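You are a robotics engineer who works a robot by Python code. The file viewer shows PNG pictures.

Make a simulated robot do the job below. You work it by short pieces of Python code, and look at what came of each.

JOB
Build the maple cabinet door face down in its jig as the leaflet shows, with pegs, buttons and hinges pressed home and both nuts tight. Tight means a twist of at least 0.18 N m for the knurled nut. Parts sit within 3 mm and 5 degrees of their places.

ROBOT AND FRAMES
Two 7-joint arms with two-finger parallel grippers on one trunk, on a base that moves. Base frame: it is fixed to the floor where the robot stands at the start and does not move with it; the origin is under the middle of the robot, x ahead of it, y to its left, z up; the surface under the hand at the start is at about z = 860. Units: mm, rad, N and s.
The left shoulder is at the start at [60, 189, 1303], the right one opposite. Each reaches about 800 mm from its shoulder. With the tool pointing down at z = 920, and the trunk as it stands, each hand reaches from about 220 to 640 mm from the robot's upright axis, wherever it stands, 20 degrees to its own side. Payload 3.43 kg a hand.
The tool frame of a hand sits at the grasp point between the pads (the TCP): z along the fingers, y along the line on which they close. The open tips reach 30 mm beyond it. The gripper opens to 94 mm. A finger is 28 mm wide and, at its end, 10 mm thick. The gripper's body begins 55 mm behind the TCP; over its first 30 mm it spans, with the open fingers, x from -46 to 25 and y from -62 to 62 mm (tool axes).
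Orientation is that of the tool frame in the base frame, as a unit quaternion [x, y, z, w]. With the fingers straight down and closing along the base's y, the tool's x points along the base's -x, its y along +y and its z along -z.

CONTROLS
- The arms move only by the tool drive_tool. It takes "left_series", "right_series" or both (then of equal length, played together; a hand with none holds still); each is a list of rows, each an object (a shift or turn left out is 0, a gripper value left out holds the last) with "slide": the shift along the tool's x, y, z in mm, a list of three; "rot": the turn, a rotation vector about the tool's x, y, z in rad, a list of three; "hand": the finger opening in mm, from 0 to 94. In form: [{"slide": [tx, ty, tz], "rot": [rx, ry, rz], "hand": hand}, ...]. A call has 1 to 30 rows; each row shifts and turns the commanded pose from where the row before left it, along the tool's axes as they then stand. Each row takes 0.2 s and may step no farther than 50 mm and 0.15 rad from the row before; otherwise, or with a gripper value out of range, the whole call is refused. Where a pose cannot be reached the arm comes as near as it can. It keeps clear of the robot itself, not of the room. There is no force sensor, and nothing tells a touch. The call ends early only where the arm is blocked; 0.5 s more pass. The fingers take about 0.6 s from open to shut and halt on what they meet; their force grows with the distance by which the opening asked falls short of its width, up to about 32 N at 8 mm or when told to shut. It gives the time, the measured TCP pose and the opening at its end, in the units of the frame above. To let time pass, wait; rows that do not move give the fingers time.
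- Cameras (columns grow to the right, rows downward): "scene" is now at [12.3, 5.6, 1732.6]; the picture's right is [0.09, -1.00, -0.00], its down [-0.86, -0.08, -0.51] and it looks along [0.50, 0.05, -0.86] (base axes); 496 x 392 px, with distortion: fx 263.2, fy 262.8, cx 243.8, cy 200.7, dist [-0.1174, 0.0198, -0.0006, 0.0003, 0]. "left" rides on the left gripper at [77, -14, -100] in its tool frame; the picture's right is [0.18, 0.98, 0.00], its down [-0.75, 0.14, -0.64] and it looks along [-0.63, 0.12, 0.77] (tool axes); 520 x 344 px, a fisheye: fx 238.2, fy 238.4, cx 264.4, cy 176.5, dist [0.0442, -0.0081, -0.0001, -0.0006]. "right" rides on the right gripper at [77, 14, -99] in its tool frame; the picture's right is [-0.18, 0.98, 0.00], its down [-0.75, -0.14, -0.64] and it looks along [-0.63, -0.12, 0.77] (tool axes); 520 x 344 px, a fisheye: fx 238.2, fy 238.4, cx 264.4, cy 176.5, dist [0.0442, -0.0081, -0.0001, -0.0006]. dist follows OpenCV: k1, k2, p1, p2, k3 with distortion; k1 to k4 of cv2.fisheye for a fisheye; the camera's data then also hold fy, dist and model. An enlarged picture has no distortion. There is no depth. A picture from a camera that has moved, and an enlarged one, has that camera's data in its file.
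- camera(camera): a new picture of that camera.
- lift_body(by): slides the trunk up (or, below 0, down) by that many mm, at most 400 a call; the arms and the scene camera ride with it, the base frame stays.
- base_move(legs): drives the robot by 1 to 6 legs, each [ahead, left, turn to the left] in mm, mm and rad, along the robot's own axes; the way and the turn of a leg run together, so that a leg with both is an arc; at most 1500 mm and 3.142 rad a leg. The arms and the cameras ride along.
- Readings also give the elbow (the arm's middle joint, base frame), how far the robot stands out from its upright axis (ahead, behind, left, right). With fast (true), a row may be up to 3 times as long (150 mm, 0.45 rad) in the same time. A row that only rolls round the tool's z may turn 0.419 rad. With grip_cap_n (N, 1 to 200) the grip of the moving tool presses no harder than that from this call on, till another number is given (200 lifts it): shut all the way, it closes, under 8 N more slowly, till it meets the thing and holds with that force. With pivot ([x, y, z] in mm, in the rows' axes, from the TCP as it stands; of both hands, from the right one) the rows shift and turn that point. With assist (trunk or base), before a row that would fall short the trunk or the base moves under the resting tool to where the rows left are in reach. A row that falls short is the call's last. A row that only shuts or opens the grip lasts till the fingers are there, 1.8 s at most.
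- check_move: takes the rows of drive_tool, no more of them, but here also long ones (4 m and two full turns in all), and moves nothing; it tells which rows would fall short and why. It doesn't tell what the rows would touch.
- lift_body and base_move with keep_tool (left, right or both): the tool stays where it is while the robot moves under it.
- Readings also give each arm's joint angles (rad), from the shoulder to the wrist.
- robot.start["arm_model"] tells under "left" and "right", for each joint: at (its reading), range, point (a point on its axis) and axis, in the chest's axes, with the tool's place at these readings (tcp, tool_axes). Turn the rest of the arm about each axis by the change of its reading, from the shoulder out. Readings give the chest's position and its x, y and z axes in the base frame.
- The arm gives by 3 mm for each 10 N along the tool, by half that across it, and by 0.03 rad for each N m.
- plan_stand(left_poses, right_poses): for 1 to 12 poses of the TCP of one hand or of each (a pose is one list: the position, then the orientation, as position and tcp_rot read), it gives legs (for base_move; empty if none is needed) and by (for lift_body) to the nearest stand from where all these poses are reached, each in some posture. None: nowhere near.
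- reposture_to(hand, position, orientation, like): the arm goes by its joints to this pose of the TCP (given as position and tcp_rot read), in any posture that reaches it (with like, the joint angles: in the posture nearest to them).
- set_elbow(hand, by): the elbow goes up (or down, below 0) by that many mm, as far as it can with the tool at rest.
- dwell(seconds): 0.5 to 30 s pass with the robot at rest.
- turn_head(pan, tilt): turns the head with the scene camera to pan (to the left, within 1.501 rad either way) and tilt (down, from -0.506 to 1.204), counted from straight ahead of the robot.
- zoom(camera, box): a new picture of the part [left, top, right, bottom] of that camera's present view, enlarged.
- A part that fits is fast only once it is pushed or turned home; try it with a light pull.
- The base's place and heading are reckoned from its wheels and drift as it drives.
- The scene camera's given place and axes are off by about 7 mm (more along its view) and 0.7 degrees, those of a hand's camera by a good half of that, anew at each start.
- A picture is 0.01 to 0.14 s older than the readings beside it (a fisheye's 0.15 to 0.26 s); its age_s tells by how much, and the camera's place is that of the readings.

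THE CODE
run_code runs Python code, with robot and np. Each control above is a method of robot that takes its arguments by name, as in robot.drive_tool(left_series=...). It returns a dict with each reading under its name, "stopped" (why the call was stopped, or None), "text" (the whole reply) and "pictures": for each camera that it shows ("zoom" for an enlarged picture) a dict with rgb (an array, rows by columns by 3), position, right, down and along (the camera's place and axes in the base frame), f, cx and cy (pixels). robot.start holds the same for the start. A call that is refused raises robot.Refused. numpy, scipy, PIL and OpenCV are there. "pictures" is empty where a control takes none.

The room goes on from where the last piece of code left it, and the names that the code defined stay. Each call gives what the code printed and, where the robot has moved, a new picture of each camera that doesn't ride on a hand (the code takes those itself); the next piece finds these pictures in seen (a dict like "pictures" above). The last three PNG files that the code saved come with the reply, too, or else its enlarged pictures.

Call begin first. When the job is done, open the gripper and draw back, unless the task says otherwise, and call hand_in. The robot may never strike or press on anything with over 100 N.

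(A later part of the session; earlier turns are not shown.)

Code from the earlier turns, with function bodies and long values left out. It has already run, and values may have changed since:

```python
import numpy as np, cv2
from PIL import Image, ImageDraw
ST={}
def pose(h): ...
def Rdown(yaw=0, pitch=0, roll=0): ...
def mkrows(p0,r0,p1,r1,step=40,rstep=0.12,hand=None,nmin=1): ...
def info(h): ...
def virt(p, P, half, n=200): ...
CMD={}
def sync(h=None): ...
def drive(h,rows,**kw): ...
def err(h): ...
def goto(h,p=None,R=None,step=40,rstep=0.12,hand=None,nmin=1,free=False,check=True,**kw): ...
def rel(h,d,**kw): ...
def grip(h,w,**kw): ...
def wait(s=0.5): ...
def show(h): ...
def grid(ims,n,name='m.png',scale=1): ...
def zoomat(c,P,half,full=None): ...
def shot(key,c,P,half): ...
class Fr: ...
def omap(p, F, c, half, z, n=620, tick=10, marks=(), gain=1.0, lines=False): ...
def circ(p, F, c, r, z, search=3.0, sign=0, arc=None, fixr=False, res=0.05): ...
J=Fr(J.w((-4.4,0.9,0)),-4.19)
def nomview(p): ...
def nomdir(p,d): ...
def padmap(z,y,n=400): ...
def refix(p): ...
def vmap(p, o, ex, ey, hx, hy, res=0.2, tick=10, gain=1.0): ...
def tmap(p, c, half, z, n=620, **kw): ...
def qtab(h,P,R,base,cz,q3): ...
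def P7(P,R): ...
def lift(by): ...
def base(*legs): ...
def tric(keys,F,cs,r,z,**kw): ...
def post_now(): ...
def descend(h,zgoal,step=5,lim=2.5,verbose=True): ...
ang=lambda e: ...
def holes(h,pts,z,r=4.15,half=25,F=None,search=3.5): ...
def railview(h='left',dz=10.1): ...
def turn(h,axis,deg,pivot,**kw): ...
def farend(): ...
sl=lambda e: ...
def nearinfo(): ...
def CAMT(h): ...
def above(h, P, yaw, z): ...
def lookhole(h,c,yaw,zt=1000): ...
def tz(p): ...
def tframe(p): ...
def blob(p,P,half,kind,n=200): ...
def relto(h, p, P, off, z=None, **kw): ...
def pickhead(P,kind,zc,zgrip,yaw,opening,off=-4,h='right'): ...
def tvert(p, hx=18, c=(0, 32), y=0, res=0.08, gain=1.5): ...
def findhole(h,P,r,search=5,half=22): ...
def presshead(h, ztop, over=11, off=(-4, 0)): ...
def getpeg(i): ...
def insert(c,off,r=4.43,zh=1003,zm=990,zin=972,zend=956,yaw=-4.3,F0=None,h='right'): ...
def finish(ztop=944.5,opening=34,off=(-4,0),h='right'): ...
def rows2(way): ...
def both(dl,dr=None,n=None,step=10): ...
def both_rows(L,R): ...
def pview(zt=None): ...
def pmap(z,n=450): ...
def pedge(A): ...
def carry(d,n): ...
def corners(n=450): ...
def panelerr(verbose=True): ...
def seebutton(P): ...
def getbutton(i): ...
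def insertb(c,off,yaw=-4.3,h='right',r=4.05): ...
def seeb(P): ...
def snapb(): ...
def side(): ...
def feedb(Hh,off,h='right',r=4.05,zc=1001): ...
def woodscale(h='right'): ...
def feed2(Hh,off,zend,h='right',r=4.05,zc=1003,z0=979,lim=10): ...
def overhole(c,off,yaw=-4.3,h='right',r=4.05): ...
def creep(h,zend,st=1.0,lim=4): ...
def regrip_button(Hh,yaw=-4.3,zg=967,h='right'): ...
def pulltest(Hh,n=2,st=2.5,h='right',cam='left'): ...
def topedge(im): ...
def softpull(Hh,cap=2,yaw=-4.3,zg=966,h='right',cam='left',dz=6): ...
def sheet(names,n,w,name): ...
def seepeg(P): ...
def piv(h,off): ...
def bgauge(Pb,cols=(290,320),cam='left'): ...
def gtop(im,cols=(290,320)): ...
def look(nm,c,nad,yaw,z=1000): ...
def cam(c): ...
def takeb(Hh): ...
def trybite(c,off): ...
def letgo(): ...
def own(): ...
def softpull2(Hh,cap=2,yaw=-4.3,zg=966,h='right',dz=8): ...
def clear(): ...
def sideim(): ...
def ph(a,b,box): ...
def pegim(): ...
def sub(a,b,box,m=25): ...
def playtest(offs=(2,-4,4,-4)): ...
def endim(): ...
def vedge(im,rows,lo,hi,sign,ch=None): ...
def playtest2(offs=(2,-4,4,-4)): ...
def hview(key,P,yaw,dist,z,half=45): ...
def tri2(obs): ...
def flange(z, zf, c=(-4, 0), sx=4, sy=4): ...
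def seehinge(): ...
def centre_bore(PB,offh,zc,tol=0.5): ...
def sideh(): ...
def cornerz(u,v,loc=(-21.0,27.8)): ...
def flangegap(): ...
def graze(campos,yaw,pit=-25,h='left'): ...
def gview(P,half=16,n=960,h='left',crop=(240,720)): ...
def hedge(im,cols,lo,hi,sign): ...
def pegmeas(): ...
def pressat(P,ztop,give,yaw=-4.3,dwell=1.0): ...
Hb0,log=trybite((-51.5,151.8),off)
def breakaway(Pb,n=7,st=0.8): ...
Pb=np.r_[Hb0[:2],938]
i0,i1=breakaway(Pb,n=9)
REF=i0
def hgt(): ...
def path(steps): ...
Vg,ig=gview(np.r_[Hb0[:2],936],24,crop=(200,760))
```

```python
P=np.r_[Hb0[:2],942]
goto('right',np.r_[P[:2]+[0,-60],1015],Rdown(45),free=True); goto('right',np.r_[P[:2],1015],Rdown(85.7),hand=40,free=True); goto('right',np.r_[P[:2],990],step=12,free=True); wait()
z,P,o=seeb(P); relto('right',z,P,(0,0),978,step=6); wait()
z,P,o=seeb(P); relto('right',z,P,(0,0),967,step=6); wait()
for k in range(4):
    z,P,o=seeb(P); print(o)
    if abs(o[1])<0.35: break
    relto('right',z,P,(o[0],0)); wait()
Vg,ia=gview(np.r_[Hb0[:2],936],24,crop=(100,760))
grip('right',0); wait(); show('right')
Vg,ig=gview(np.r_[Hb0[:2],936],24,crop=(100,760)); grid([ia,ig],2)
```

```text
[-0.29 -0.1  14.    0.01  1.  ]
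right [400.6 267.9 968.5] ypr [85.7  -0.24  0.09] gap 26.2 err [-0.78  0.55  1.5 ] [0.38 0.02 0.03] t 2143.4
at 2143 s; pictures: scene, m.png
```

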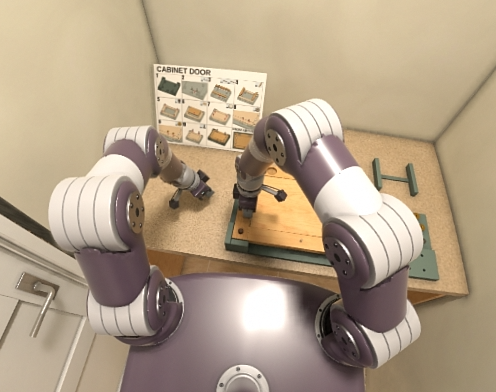

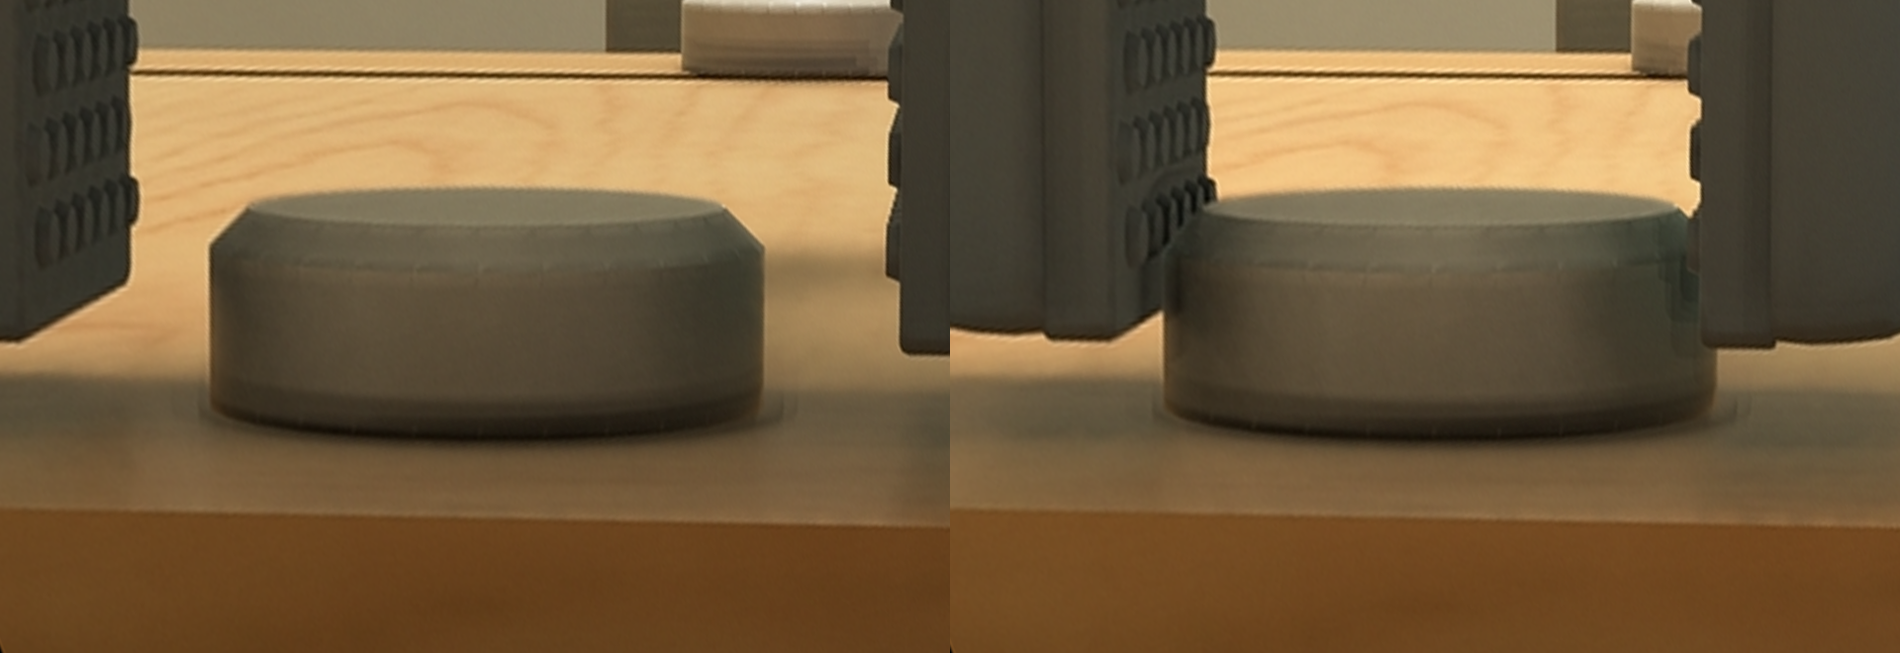

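```python
def meas():
    V,im=gview(np.r_[Hb0[:2],936],24,crop=(100,760)); f=im.astype(float)
    s=((f[...,0]-f[...,2])/(f.sum(2)+30))[:,440:540].mean(1); d=np.gradient(cv2.GaussianBlur(s[:,None],(0,0),1.5)[:,0])
    L=np.log(f[:,440:540].sum(2)+20).mean(1); dl=np.gradient(cv2.GaussianBlur(L[:,None],(0,0),1.5)[:,0])
    top=88+np.argmin(dl[88:230]); rail=440+np.argmax(d[440:580]); far=20+np.argmax(d[20:66])
    return top,rail,far
T0=meas(); print(T0); Z0=CMD['right'][0][2]
def path(steps):
    out=[]
    for d in steps:
        p_,r_=CMD['right']; drive('right',mkrows(p_,r_,p_+[0,0,d],r_,nmin=2)); wait(); t,r,f=meas()
        out.append((round(float(CMD['right'][0][2]-Z0),1),round(float(((r-t)-(T0[1]-T0[0]))*0.05),2),round(float((T0[1]-r)*0.042),2)))
    print(out); return out
def pullup(mx=5.0):
    out=[]
    while CMD['right'][0][2]-Z0<mx:
        p_,r_=CMD['right']; drive('right',mkrows(p_,r_,p_+[0,0,0.7],r_,nmin=2)); wait(); t,r,f=meas()
        out.append((round(float(CMD['right'][0][2]-Z0),1),round(float(((r-t)-(T0[1]-T0[0]))*0.05),2),round(float((T0[1]-r)*0.042),2)))
        if out[-1][1]>2.5: break
    print('   up (cmd, head-rail, rail):',out)
pullup()
for depth in (0.3,-1.5,-5):
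    print('down to',depth); n=max(2,int((CMD['right'][0][2]-Z0-depth)/1.2)); path([(Z0+depth-CMD['right'][0][2])/n]*n)
    if depth<-2: path([3.5])
    pullup()
grid([np.zeros((10,10,3),np.uint8)],1)
```

```text
(np.int64(190), np.int64(524), np.int64(48))
   up (cmd, head-rail, rail): [(0.7, 0.2, 0.0), (1.4, 0.3, 0.08), (2.1, 1.45, 0.04), (2.8, 1.45, 0.04), (3.5, 2.2, 0.08), (4.2, 3.25, 0.08)]
down to 0.3
[(2.9, 1.95, 0.08), (1.6, 1.2, 0.08), (0.3, -0.1, 0.08)]
   up (cmd, head-rail, rail): [(1.0, 0.05, 0.13), (1.7, 1.2, 0.08), (2.4, 1.2, 0.08), (3.1, 1.25, 0.08), (3.8, 2.35, 0.08), (4.5, 2.45, 0.08), (5.2, 3.55, 0.08)]
down to -1.5
[(3.9, 2.3, 0.08), (2.5, 1.1, 0.13), (1.2, -0.15, 0.13), (-0.2, -0.15, 0.08), (-1.5, -0.2, 0.04)]
   up (cmd, head-rail, rail): [(-0.8, -0.15, 0.13), (-0.1, -0.15, 0.13), (0.6, -0.2, 0.08), (1.3, -0.1, 0.08), (2.0, -0.05, 0.17), (2.7, 0.0, 0.08), (3.4, 1.15, 0.13), (4.1, 1.1, 0.13), (4.8, 2.2, 0.08), (5.5, 2.2, 0.08)]
down to -5
[(4.2, 1.4, 0.08), (2.9, -0.15, 0.08), (1.6, -0.25, 0.08), (0.2, -0.25, 0.17), (-1.1, 5.5, -0.84), (-2.4, 5.55, -0.88), (-3.7, 5.65, -0.92), (-5.0, 5.85, -0.92)]
[(-1.5, 5.75, -0.92)]
   up (cmd, head-rail, rail): [(-0.8, 5.7, -0.92)]
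at 2187 s; pictures: scene, m.png
```

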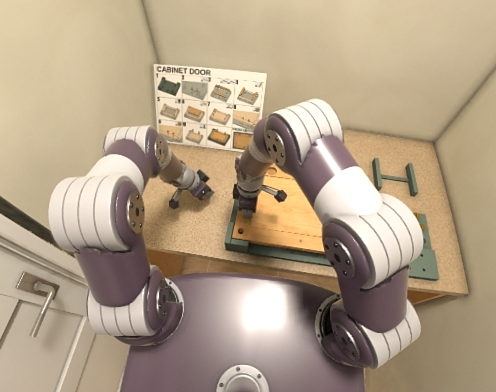

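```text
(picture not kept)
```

```python
Vg,ig2=gview(np.r_[Hb0[:2],936],24,crop=(100,760)); show('right'); info('right'); print(Z0); grid([ig,ig2],2)
```

```text
right [402.5 267.9 968.4] ypr [85.63 -0.34 -0.31] gap 26.1 err [1.12 0.55 2.2 ] [ 0.45 -0.39 -0.05] t 2187.2
   q [-0.557, 0.648, 0.552, 1.513, -0.002, 0.417, -0.942] elbow [275.6, 194.2, 1407.1] chest [0.5, 246.6, 1253.9] out [521.0, 230.0, 291.0, 278.0]
966.9999999999999
at 2187 s; pictures: m.png
```

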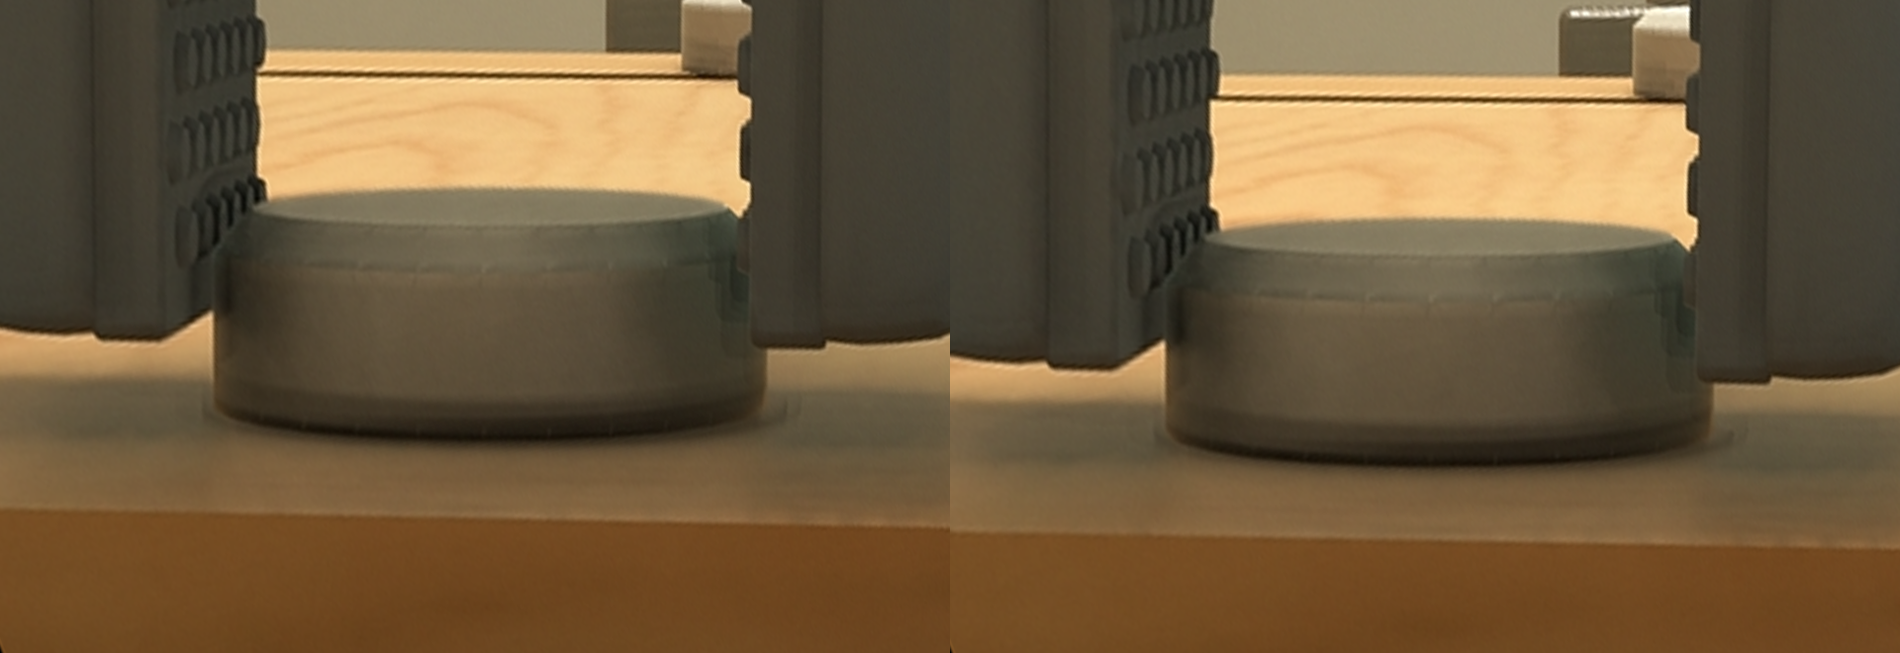

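```python
def meas():
    V,im=gview(np.r_[Hb0[:2],936],24,crop=(60,800)); f=im.astype(float)[:,440:540]
    sm=lambda v:cv2.GaussianBlur(v[:,None],(0,0),1.5)[:,0]
    L=sm(np.log(f.sum(2)+20).mean(1)); dl=np.gradient(L); s=np.gradient(sm(((f[...,0]-f[...,2])/(f.sum(2)+30)).mean(1)))
    def pk(d,lo,hi):
        i=lo+np.argmax(d[lo:hi]); w=d[i-3:i+4].clip(0); return (w*np.arange(i-3,i+4)).sum()/w.sum()
    far=pk(dl,20,160); line=int(far)+24
    top=pk(-dl,line+12,line+200); rail=pk(s,int(far)+420,int(far)+530)
    return top,rail,far
def st(d,n=2):
    p_,r_=CMD['right']; drive('right',mkrows(p_,r_,p_+[0,0,d],r_,step=2.5,nmin=n)); wait()
M0=meas(); print(M0)
def rep():
    t,r,f=meas(); return (round(float(CMD['right'][0][2]-Z0),1),round(float(((r-t)-(M0[1]-M0[0]))*0.05),2),round(float(((M0[1]-M0[2])-(r-f))*0.042),2))
for press in (9,9,13):
    st(968.4-press-CMD['right'][0][2]); wait(2.0); a=rep(); e=err('right')[0]; st(press-2); out=[rep()]
    for k in range(9):
        st(1.0,1); out.append(rep())
        if out[-1][1]>2: break
    print('press',a,e,'\n   (cmd, head over rail, rail lift)',out)
grid([np.zeros((10,10,3),np.uint8)],1)
```

```text
(np.float64(260.20177093806905), np.float64(585.9851942785151), np.float64(143.10166346433448))
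press (-7.6, 0.11, -0.36) [0.62 0.05 5.7 ] 
   (cmd, head over rail, rail lift) [(-0.6, 0.2, -0.18), (0.4, 0.17, -0.13), (1.4, 0.21, -0.07), (2.4, 0.42, -0.06), (3.4, 1.86, -0.0), (4.4, 3.05, 0.0)]
press (-7.6, -0.03, -0.21) [0.82 1.45 6.2 ] 
   (cmd, head over rail, rail lift) [(-0.6, 0.21, -0.21), (0.4, 0.25, -0.16), (1.4, 0.67, -0.1), (2.4, 1.85, -0.0), (3.4, 1.72, 0.04), (4.4, 2.86, 0.04)]
press (-11.6, 0.15, -0.57) [-0.68  0.45  8.7 ] 
   (cmd, head over rail, rail lift) [(-0.6, 0.26, -0.19), (0.4, 0.52, -0.09), (1.4, 1.77, 0.01), (2.4, 2.91, 0.03)]
at 2215 s; pictures: scene, m.png
```

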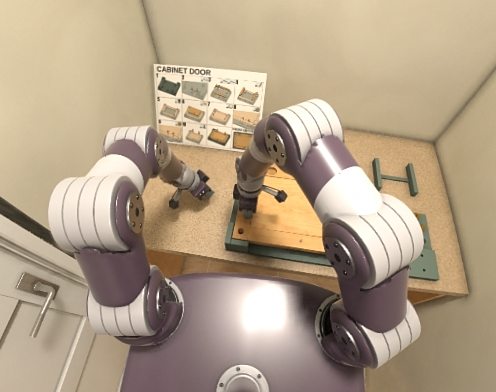

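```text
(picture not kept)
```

```python
st(-5); grip('right',40); wait(); goto('right',np.r_[CMD['right'][0][:2],1005],step=15,free=True)
goto('right',J.w((-51.3,152,1005)),Rdown(40),free=True)
pressat(J.w((-51.3,152,944)),944,13,dwell=2.0)
goto('right',J.w((-25,-50,1010)),free=True); wait()
Vg,ig3=gview(np.r_[Hb0[:2],936],24,crop=(200,760))
goto('left',np.r_[CMD['left'][0][:2]+[-10,10],1000],step=20,free=True); goto('left',[430,480,1060],Rdown(-20),free=True); goto('left',[350,520,1070],Rdown(0),hand=94,free=True)
for c in [(49,151),(46.6,-155.3),(-54,-154.2)]:
    pressat(J.w((c[0],c[1],944)),944,13,dwell=2.0)
grid([ig3],1)
```

```text
[-51. 152.] [(975.3, 0.9), (974.0, 2.6), (973.9, 5.5), (973.9, 8.5), (973.9, 11.5), (973.9, 14.5)] 973.9
[ 49. 151.] [(976.8, 1.7), (974.5, 2.4), (974.4, 5.3), (974.4, 8.3), (974.3, 11.2), (974.3, 14.2)] 974.3
[  47. -155.] [(974.0, -1.2), (974.0, 1.8), (973.9, 4.7), (973.9, 7.7), (973.9, 10.7), (973.9, 13.7)] 973.9
[ -54. -154.] [(975.0, 0.2), (974.4, 2.6), (974.3, 5.5), (974.3, 8.5), (974.3, 11.5)] 974.3
at 2283 s; pictures: scene, m.png
```

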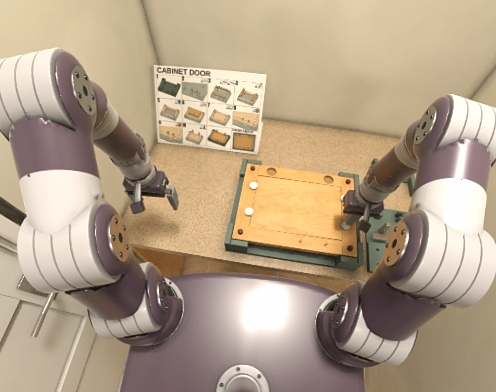

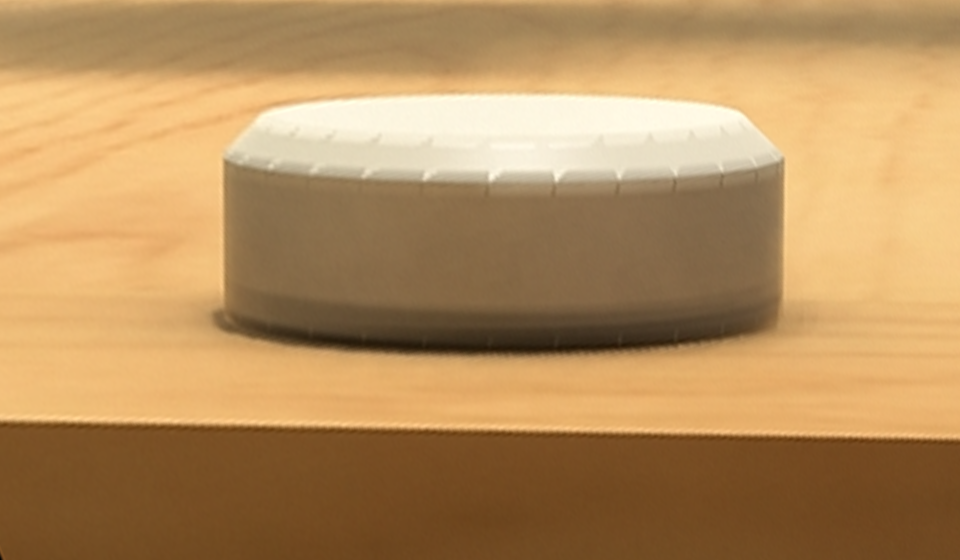

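```python
goto('right',np.r_[CMD['right'][0][:2],1015],free=True)
WP=np.array([410,-320,872.])
p_,R_=above('right',WP+[-55,0,0],-4.4,1000); goto('right',p_+[0,0,15],R_,hand=60,free=True); goto('right',p_,R_,free=True); wait(); info('right')
z=shot('w0','right',WP,85); W0=Fr((0,0),0)
grid([omap(z,W0,WP[:2],75,872.3,1200,tick=10)],1)
```

```text
q [0.806, 1.133, 0.175, 0.88, -0.002, 0.951, -0.737] elbow [268.3, -163.2, 1333.0] chest [1.7, 244.2, 1259.7] out [494.0, 230.0, 337.0, 638.0]
at 2288 s; pictures: scene, m.png
```

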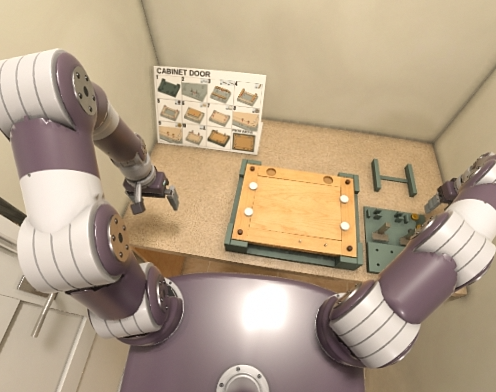

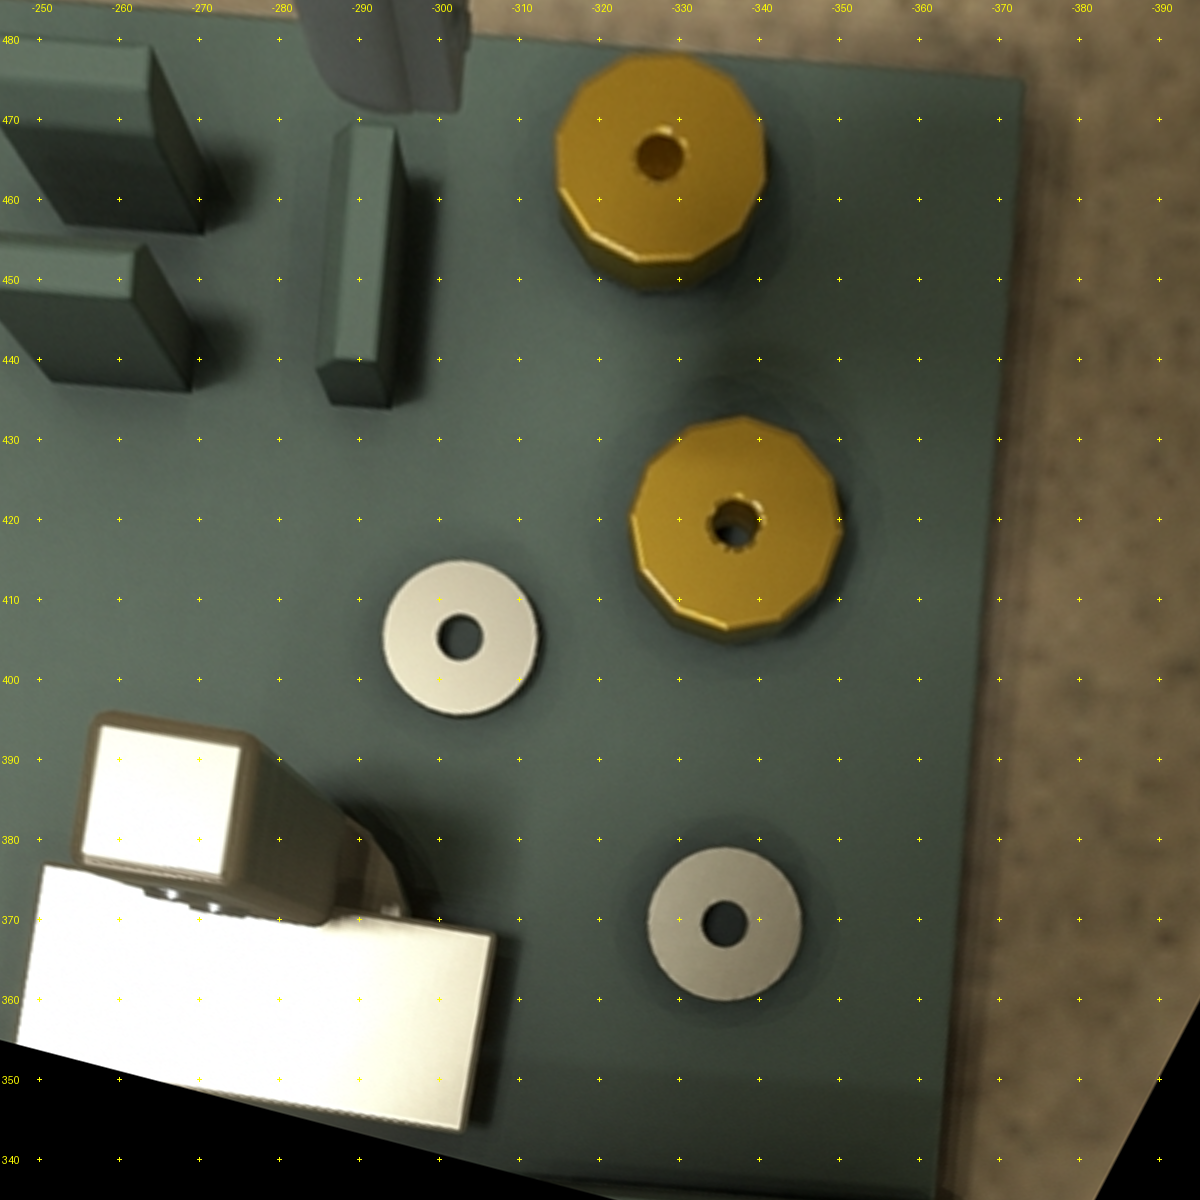

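```python
goto('right',[400,-250,1020],free=True); goto('right',[380,0,1090],Rdown(-4.4),free=True); goto('left',[350,520,1110],free=True)
base((-30,-155,0)); sync('left'); sync('right')
lift(1192-ST['chest position'][2]); sync('left'); sync('right'); show('left'); show('right'); print(ST['robot x, y, heading'])
SP=J.w((-126,-55,940))
p_,R_=above('right',SP+[-25,0,0],-4.4,1000); goto('right',p_+[0,0,15],R_,free=True); goto('right',p_,R_,free=True); wait(); info('right')
z=shot('s0','right',SP,65)
grid([omap(z,J,(-120,-55),55,949,1100,tick=10)],1)
```

```text
base [-27.8, 88.4, 0.001] None
chest [-28.0, 88.2, 1192.8] None
left [ 320.7  364.9 1048.9] ypr [0. 0. 0.] gap 94.1 err [0. 0. 0.] [0. 0. 0.] t 2296.6
right [ 351.1 -153.4 1027. ] ypr [-4.36  0.    0.  ] gap 59.6 err [0. 0. 0.] [0. 0. 0.] t 2296.6
[-27.8, 88.4, 0.001]
   q [-0.412, 0.332, 0.531, 1.738, -0.002, 0.541, 0.483] elbow [207.8, -21.6, 1421.0] chest [-27.6, 90.2, 1192.6] out [448.0, 242.0, 340.0, 274.0]
at 2300 s; pictures: scene, m.png
```

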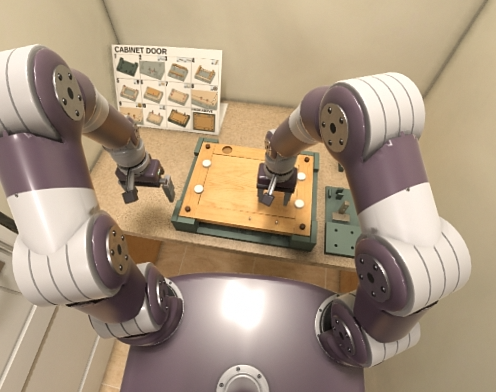

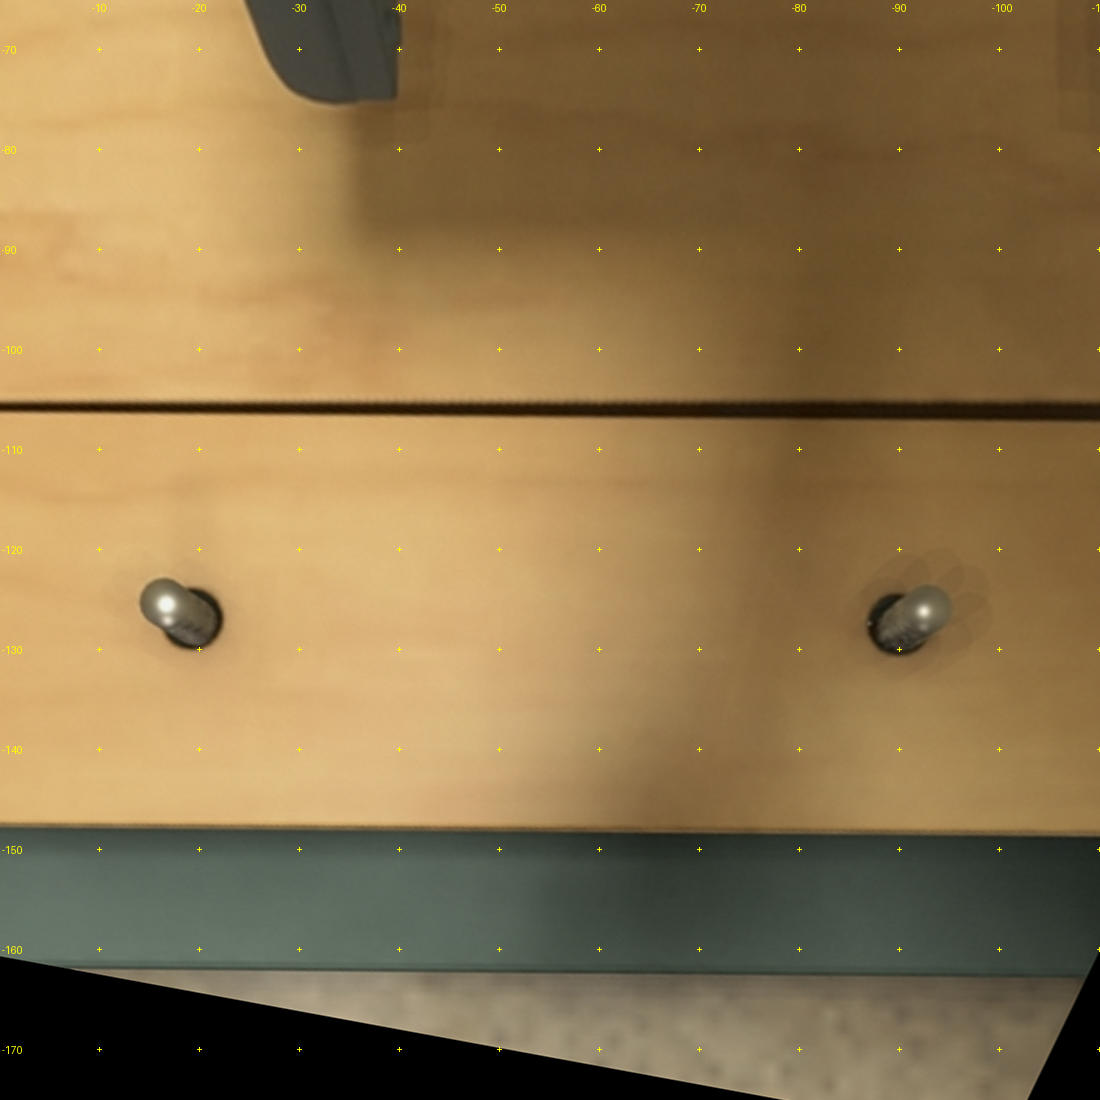

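```python
STUD=[J.w((-125.4,-16.6,949)),J.w((-126.1,-92.8,949))]
def seew(P,zt=872.3,half=22,search=4):
    z=zoomat('right',P,half); F=tframe(z); o=circ(z,F,F.l(P)[:2],9.65,zt,search=search,sign=-1,arc=(-70,70),fixr=True)
    return z,F.w((o[0],o[1],zt)),o
Pw=np.array([369.4,-335.6,872.3]); yw=86
goto('right',[360,-150,1010],Rdown(40),free=True); goto('right',np.r_[Pw[:2],1000],Rdown(yw),hand=28,free=True); goto('right',np.r_[Pw[:2],975],free=True); wait(); info('right')
z,Pw,o=seew(Pw,search=6); print(o,Pw); ia=tmap(z,(0,0),24,872.3,500,tick=5,marks=[(o[0],o[1],9.65)])
grid([ia],1)
```

```text
q [0.606, 0.517, 0.489, 1.545, 0.003, 0.586, -2.115] elbow [220.5, -231.0, 1386.2] chest [-28.2, 87.5, 1192.2] out [454.0, 242.0, 339.0, 526.0]
[ 0.65 -3.58  9.65  0.05  1.  ] [ 371.18 -335.44  872.3 ]
at 2305 s; pictures: scene, m.png
```

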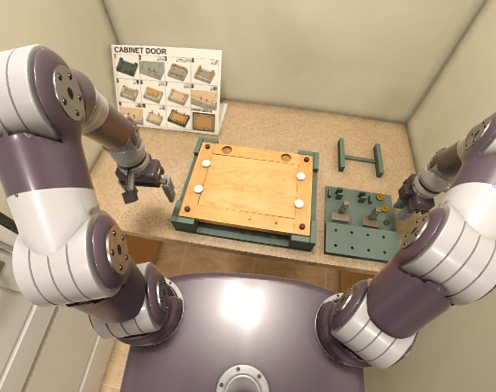

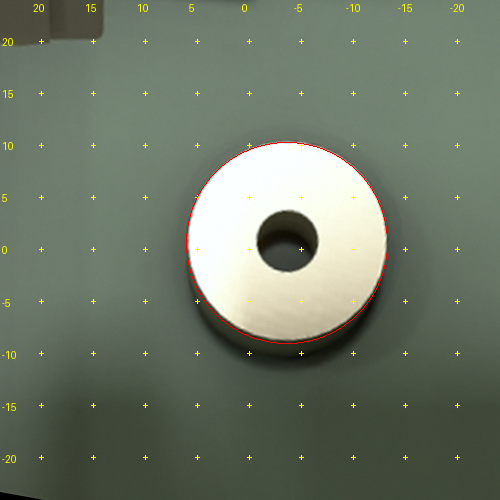

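```python
def getwasher(Pw,z):
    relto('right',z,Pw,(-4,0),930,step=12); wait()
    z,Pw,o=seew(Pw); print(o); relto('right',z,Pw,(-4,0),908,step=8); wait()
    for k in range(3):
        z,Pw,o=seew(Pw); print(o)
        if abs(o[1])<0.6 and abs(o[0]+4)<1.5: break
        relto('right',z,Pw,(-4,0)); wait()
    rel('right',(0,0,901-CMD['right'][0][2]),step=4); wait()
    log=creep('right',893,st=1.5,lim=1.9)
    z0,Pw,o=seew(Pw); print(o)
    rel('right',(0,0,err('right')[0][2]-0.3),nmin=2); wait(); show('right')
    grip('right',0); wait(); show('right')
    z1,Pw,o1=seew(Pw); print(o1,tz(z1)); dz=tz(z1)-872.3
    rel('right',(0,0,12),step=3); goto('right',np.r_[CMD['right'][0][:2],1010],step=25,free=True); wait(); show('right')
    t,R=pose('right'); z2=zoomat('right',t+R.apply([4,0,dz]),22); o2=circ(z2,tframe(z2),o1[:2],2.9,tz(z2)-dz,search=1.5,sign=1); print('hole',o2)
    return (o2[0],o2[1]),dz,[tmap(z0,(-4,0),20,872.3,500,tick=5),tmap(z1,(-4,0),20,872.3,500,tick=5),tmap(z2,(-4,0),20,tz(z2)-dz,500,tick=5,marks=[(o2[0],o2[1],o2[2])])]
offw,dzw,ims=getwasher(Pw,z); print(offw,dzw); grid(ims,3)
```

```text
[-3.37  1.22  9.65  0.    1.  ]
[-5.25  0.57  9.65  0.05  1.  ]
[(898.7, -0.8), (898.2, 0.2), (898.2, 1.7), (898.2, 3.2)]
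[-4.05  0.72  9.65  0.    1.  ]
right [ 372.7 -330.9  898.3] ypr [86.03 -0.01 -0.16] gap 27.8 err [1.64 0.08 0.4 ] [-0.   -0.14 -0.04] t 2315.4
right [ 371.8 -331.4  898.5] ypr [86.03 -0.01 -0.16] gap 17.7 err [ 0.74 -0.42  0.6 ] [-0.   -0.14 -0.04] t 2316.5
[-4.45  0.05  9.65  0.05  0.71] 897.2822051515845
right [ 372.7 -329.7 1010. ] ypr [86.03 -0.01 -0.16] gap 17.7 err [ 1.1   0.9  -0.11] [-0.   -0.09 -0.02] t 2319.7
hole [-4.45  0.47  2.53  0.18  0.6 ]
(np.float64(-4.453029113806163), np.float64(0.4735215630366177)) 24.982205151584594
at 2320 s; pictures: scene, m.png
```

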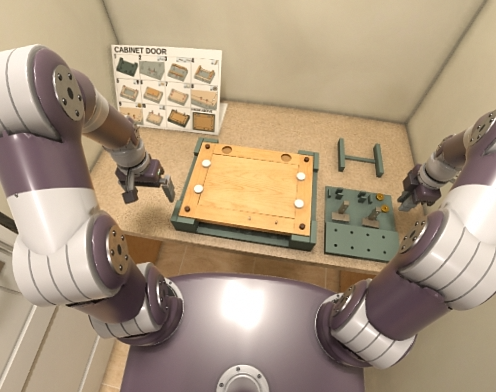

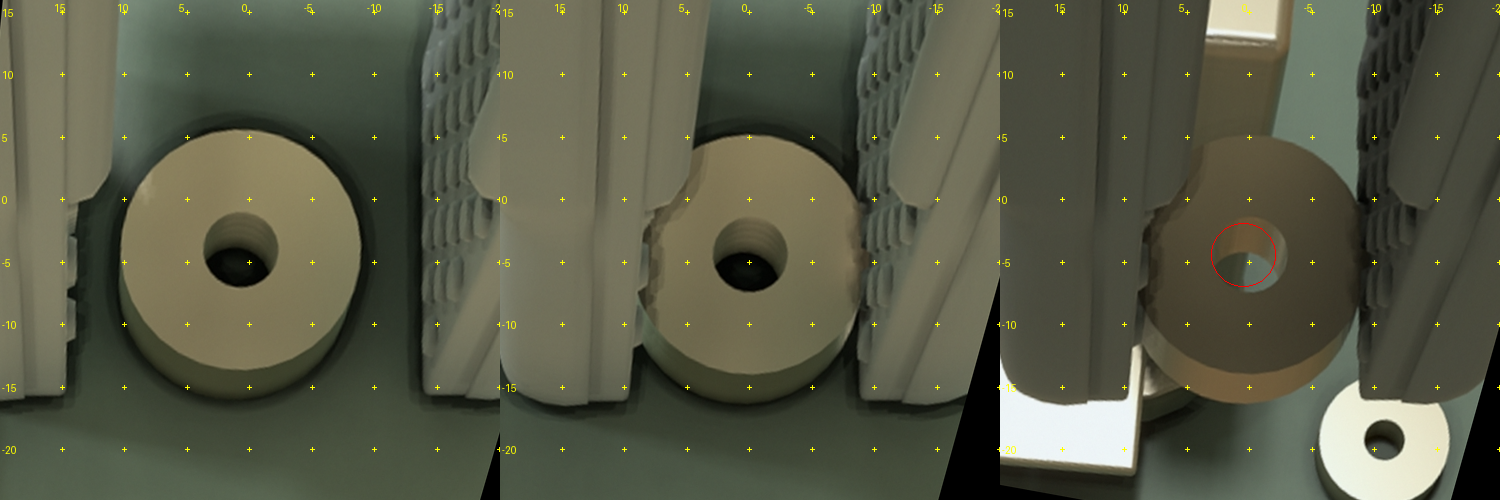

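```python
def seestud(P,half=18,search=3):
    z=zoomat('right',P+[0,0,-4],half); F=tframe(z); c=F.l(P)[:2]; best=None
    for dx in (-2,0,2):
        for dy in (-2,0,2):
            o=circ(z,F,c+[dx,dy],2.5,948,search=1.6,sign=1,arc=(-85,85),fixr=True)
            if o is not None and (best is None or o[4]-o[3]>best[4]-best[3]): best=o
    return z,F.w((best[0],best[1],949)),best
Y=Fr(STUD[0],-4.4); offw=(-4.4,-0.1)
goto('right',[350,-150,1025],Rdown(40),free=True); goto('right',Y.w((4.4,0.1,1025)),Rdown(-4.4),free=True); wait()
z,Ps,o=seestud(STUD[0]); print(o,Ps)
grid([tmap(z,(-6,0),14,948,700,tick=5,marks=[(o[0],o[1],2.5)])],1)
```

```text
[-3.97  1.29  2.5   0.1   0.84] [317.65 104.42 949.  ]
at 2324 s; pictures: scene, m.png
```

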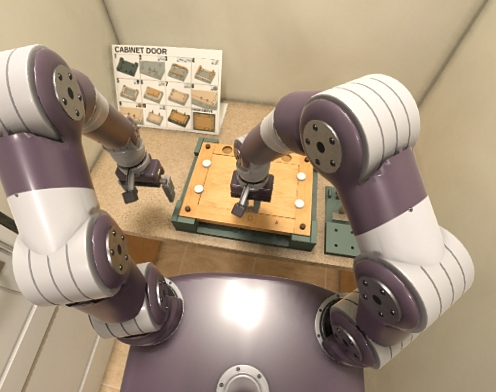

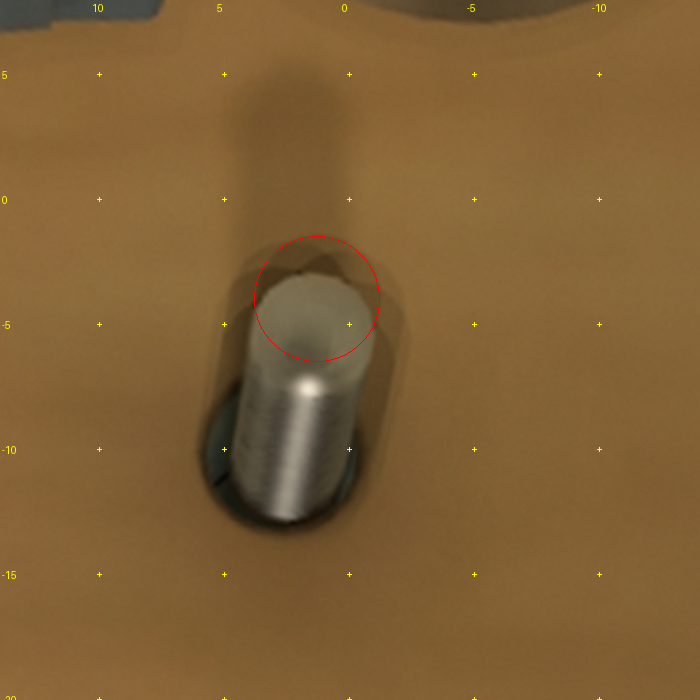

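```python
def greyness(z):
    f=z['rgb'].astype(np.float32); g=np.clip((f[...,2]+2)/(f[...,0]+6)*300,0,255).astype(np.uint8); q=dict(z); q['rgb']=np.dstack([g,g,g]); return q
def seestud(P,half=18):
    z=zoomat('right',P+[0,0,-4],half); F=tframe(z); c=F.l(P)[:2]; best=None; q=greyness(z)
    for dx in (-2,0,2):
        for dy in (-2,0,2):
            o=circ(q,F,c+[dx,dy],2.45,948,search=1.6,sign=-1,arc=(-85,85),fixr=True)
            if o is not None and (best is None or o[4]-o[3]>best[4]-best[3]): best=o
    return z,F.w((best[0],best[1],949)),best
def centrestud(Ps,off,zc,tol=0.5):
    goto('right',np.r_[CMD['right'][0][:2],zc],step=6); wait()
    for k in range(6):
        z,Ps,o=seestud(Ps); print('  stud',o); assert o[4]>0.6
        if np.hypot(o[0]-off[0],o[1]-off[1])<tol or k==5: break
        relto('right',z,Ps,off); wait()
    return Ps,tmap(z,(-6,0),14,948,500,tick=5,marks=[(o[0],o[1],2.5)])
z,Ps,o=seestud(Ps); print(o); relto('right',z,Ps,offw,1016,step=5)
Ps,im=centrestud(Ps,offw,1010)
rel('right',(0,0,982-CMD['right'][0][2]),step=4); wait()
creep('right',972,st=1.0,lim=2.2)
def ownw(dz):
    t,R=pose('right'); z=zoomat('right',t+R.apply([4,0,dz+4]),24); return tmap(z,(-6,0),20,tz(z)-dz,500,tick=5)
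grid([im,ownw(dzw)],2)
```

```text
[-5.4   1.51  2.45  0.    1.  ]
  stud [-4.26 -0.98  2.45  0.    1.  ]
  stud [-4.59 -0.8   2.45  0.    1.  ]
  stud [-4.51  0.36  2.45  0.01  1.  ]
[(979.2, -1.8), (977.9, -2.1), (977.9, -1.1), (977.1, -0.9), (975.9, -1.1), (974.5, -1.5), (973.2, -1.8), (972.3, -1.7), (971.1, -1.9), (971.1, -0.9)]
at 2342 s; pictures: scene, m.png
```

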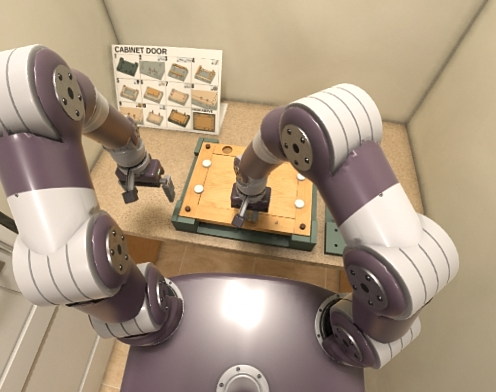

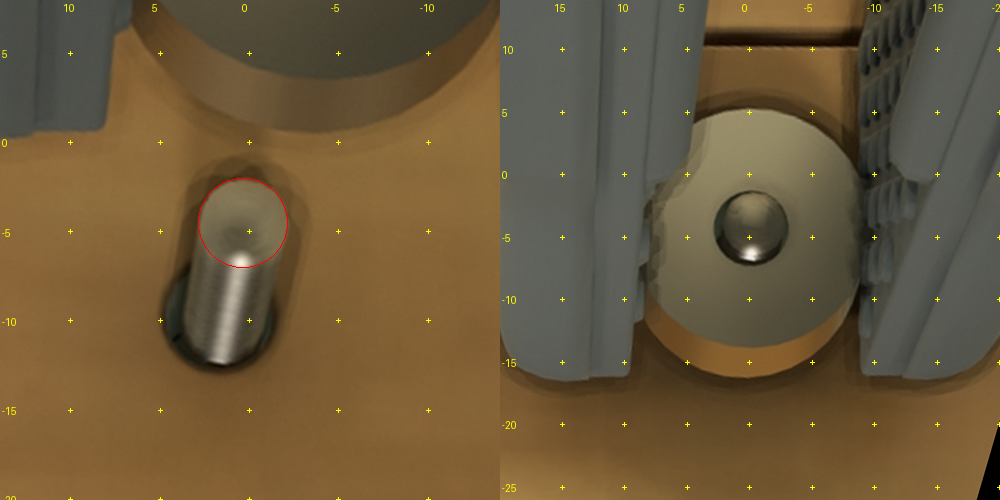

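```python
STUD[0]=Ps.copy()
creep('right',964,st=2,lim=1.6)
grip('right',32); wait(); ia=ownw(dzw); goto('right',np.r_[CMD['right'][0][:2],1010],step=12,free=True)
Pw=np.array([405.3+1.8,-302.7+0.2,872.3]); yw=-57
goto('right',np.r_[Pw[:2],1000],Rdown(yw),hand=27,free=True); goto('right',Fr(Pw,yw).w((4,0,980)),free=True); wait(); info('right')
z,Pw,o=seew(Pw,search=6,half=45); print(o,Pw)
grid([ia,tmap(z,(0,0),45,872.3,900,tick=5,marks=[(o[0],o[1],9.65)])[::1,::1]][1:],1)
Image.fromarray(ia).save('g.png')
```

```text
[(970.4, 0.4), (968.2, 0.2), (966.0, 0.0), (964.2, 0.2)]
   q [0.494, 0.565, 0.461, 1.464, 0.0, 0.649, 0.494] elbow [237.4, -214.6, 1380.2] chest [-28.1, 88.6, 1191.8] out [494.0, 242.0, 339.0, 444.0]
[-4.06  0.83  9.65  0.    1.  ] [ 406.45 -303.23  872.3 ]
at 2353 s; pictures: scene, m.png, g.png
```

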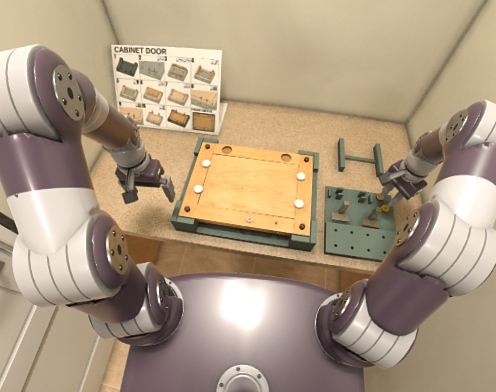

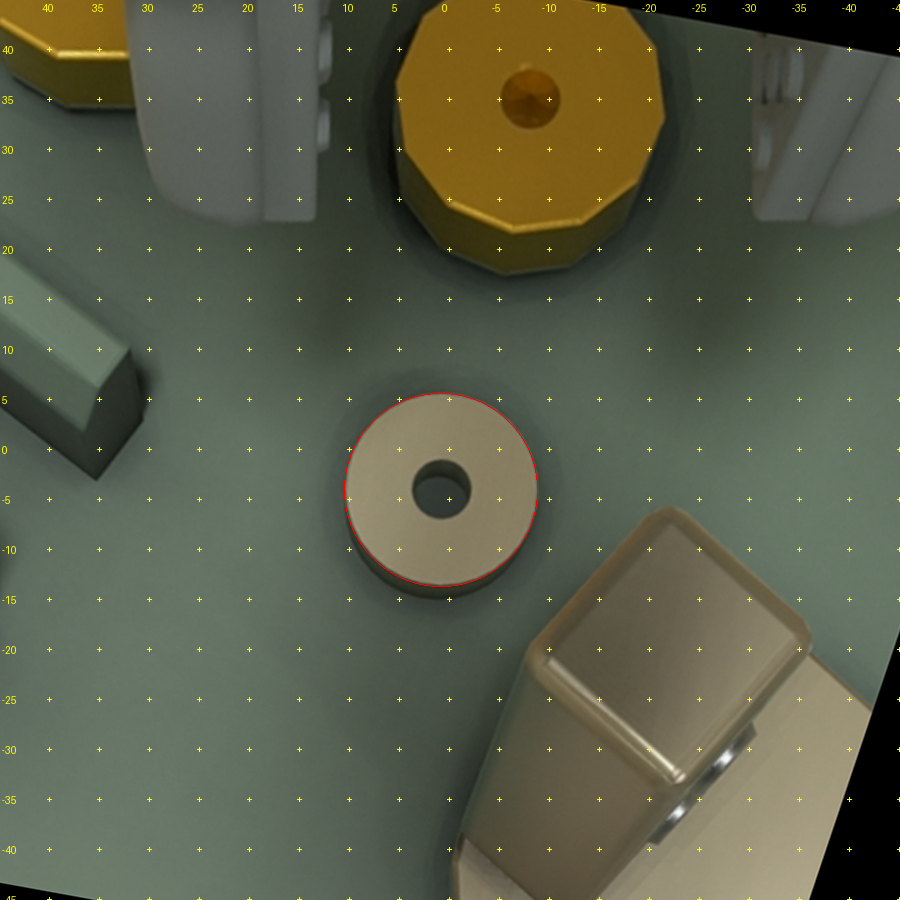

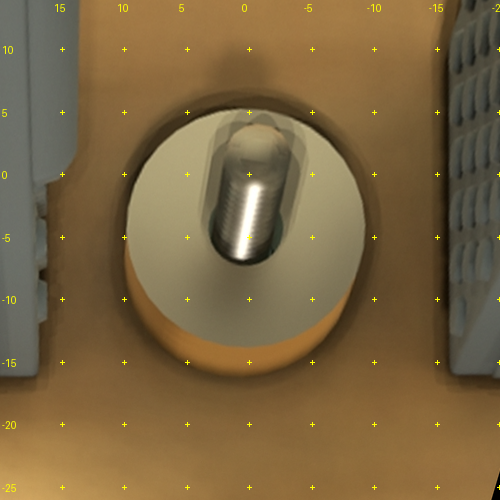

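```python
grip('right',26)
offw,dzw,ims=getwasher(Pw,z); print(offw,dzw); grid(ims,3)
```

```text
[-4.4  -2.84  9.65  0.05  1.  ]
[-4.18  1.91  9.65  0.04  1.  ]
[-2.89  0.01  9.65  0.    1.  ]
[(897.6, -1.9), (897.8, -0.2), (897.8, 1.3), (897.8, 2.8)]
[-3.13 -0.09  9.65  0.    1.  ]
right [ 408.8 -304.8  897.8] ypr [-56.97  -0.1    0.05] gap 26.8 err [0.02 0.94 0.3 ] [-0.02 -0.04  0.01] t 2365.0
right [ 408.9 -304.8  897.8] ypr [-56.97  -0.1    0.05] gap 17.1 err [0.12 0.94 0.3 ] [-0.02 -0.04  0.01] t 2366.1
[-3.24  0.05  9.65  0.03  0.69] 897.327419258647
right [ 408.2 -303.9 1008.1] ypr [-56.97  -0.1    0.05] gap 17.1 err [-0.41  1.12 -1.31] [-0.03 -0.06  0.01] t 2369.3
hole [-3.17 -0.02  2.96  0.05  0.99]
(np.float64(-3.172163918131773), np.float64(-0.024842181988034822)) 25.027419258647
at 2369 s; pictures: scene, m.png
```

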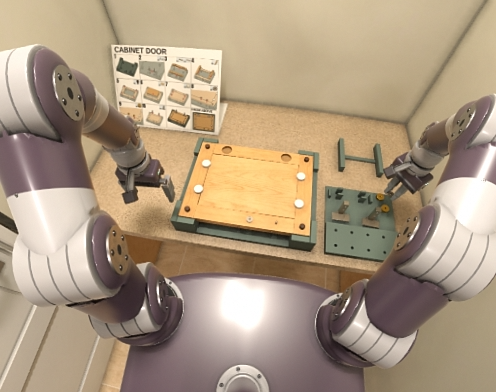

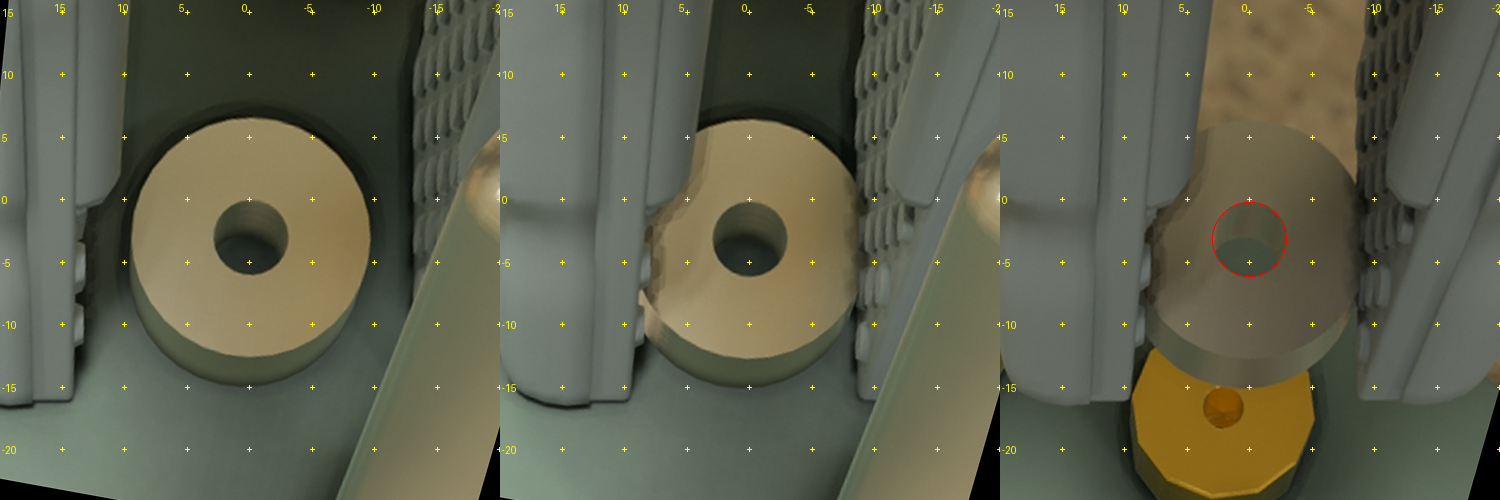

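```python
Y=Fr(STUD[1],-4.4)
goto('right',[400,-300,1025],free=True); goto('right',Y.w((-offw[0],-offw[1],1025)),Rdown(-4.4),free=True); wait(); info('right')
z,Ps,o=seestud(STUD[1]); print(o); relto('right',z,Ps,offw,1016,step=5)
Ps,im=centrestud(Ps,offw,1010); STUD[1]=Ps.copy()
rel('right',(0,0,982-CMD['right'][0][2]),step=4); wait()
creep('right',971,st=1.0,lim=2.2)
grid([im,ownw(dzw)],2)
```

```text
q [-0.429, 0.115, 0.581, 1.934, 0.005, 0.504, 0.501] elbow [165.1, -42.5, 1449.1] chest [-27.7, 89.5, 1192.4] out [399.0, 242.0, 340.0, 275.0]
[-4.14 -0.79  2.45  0.    1.  ]
  stud [-2.5   0.4   2.45  0.    1.  ]
  stud [-4.56  0.42  2.45  0.    1.  ]
  stud [-2.77 -0.24  2.45  0.    1.  ]
[(980.8, -0.2), (979.3, -0.7), (979.6, 0.6), (979.5, 1.5), (979.4, 2.4)]
at 2385 s; pictures: scene, m.png
```

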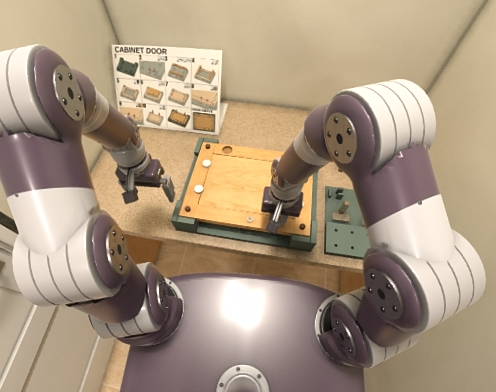

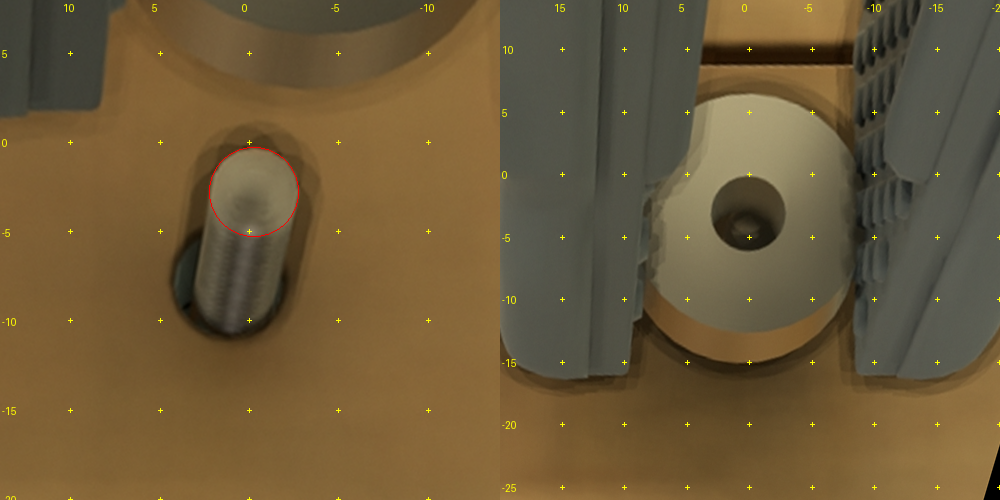

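```python
rel('right',(0,0,3.2),nmin=2); rel('right',Y.v((1.6,0.2,0)),nmin=2); wait(); i0=ownw(dzw)
creep('right',971,st=1.0,lim=2.2)
grid([i0,ownw(dzw)],2)
```

```text
[(979.9, 0.7), (978.9, 0.7), (977.9, 0.7), (975.8, -0.4), (976.1, 0.9), (974.5, 0.3), (974.4, 1.2), (973.9, 1.7), (971.9, 0.7), (971.2, 0.2)]
at 2398 s; pictures: scene, m.png
```

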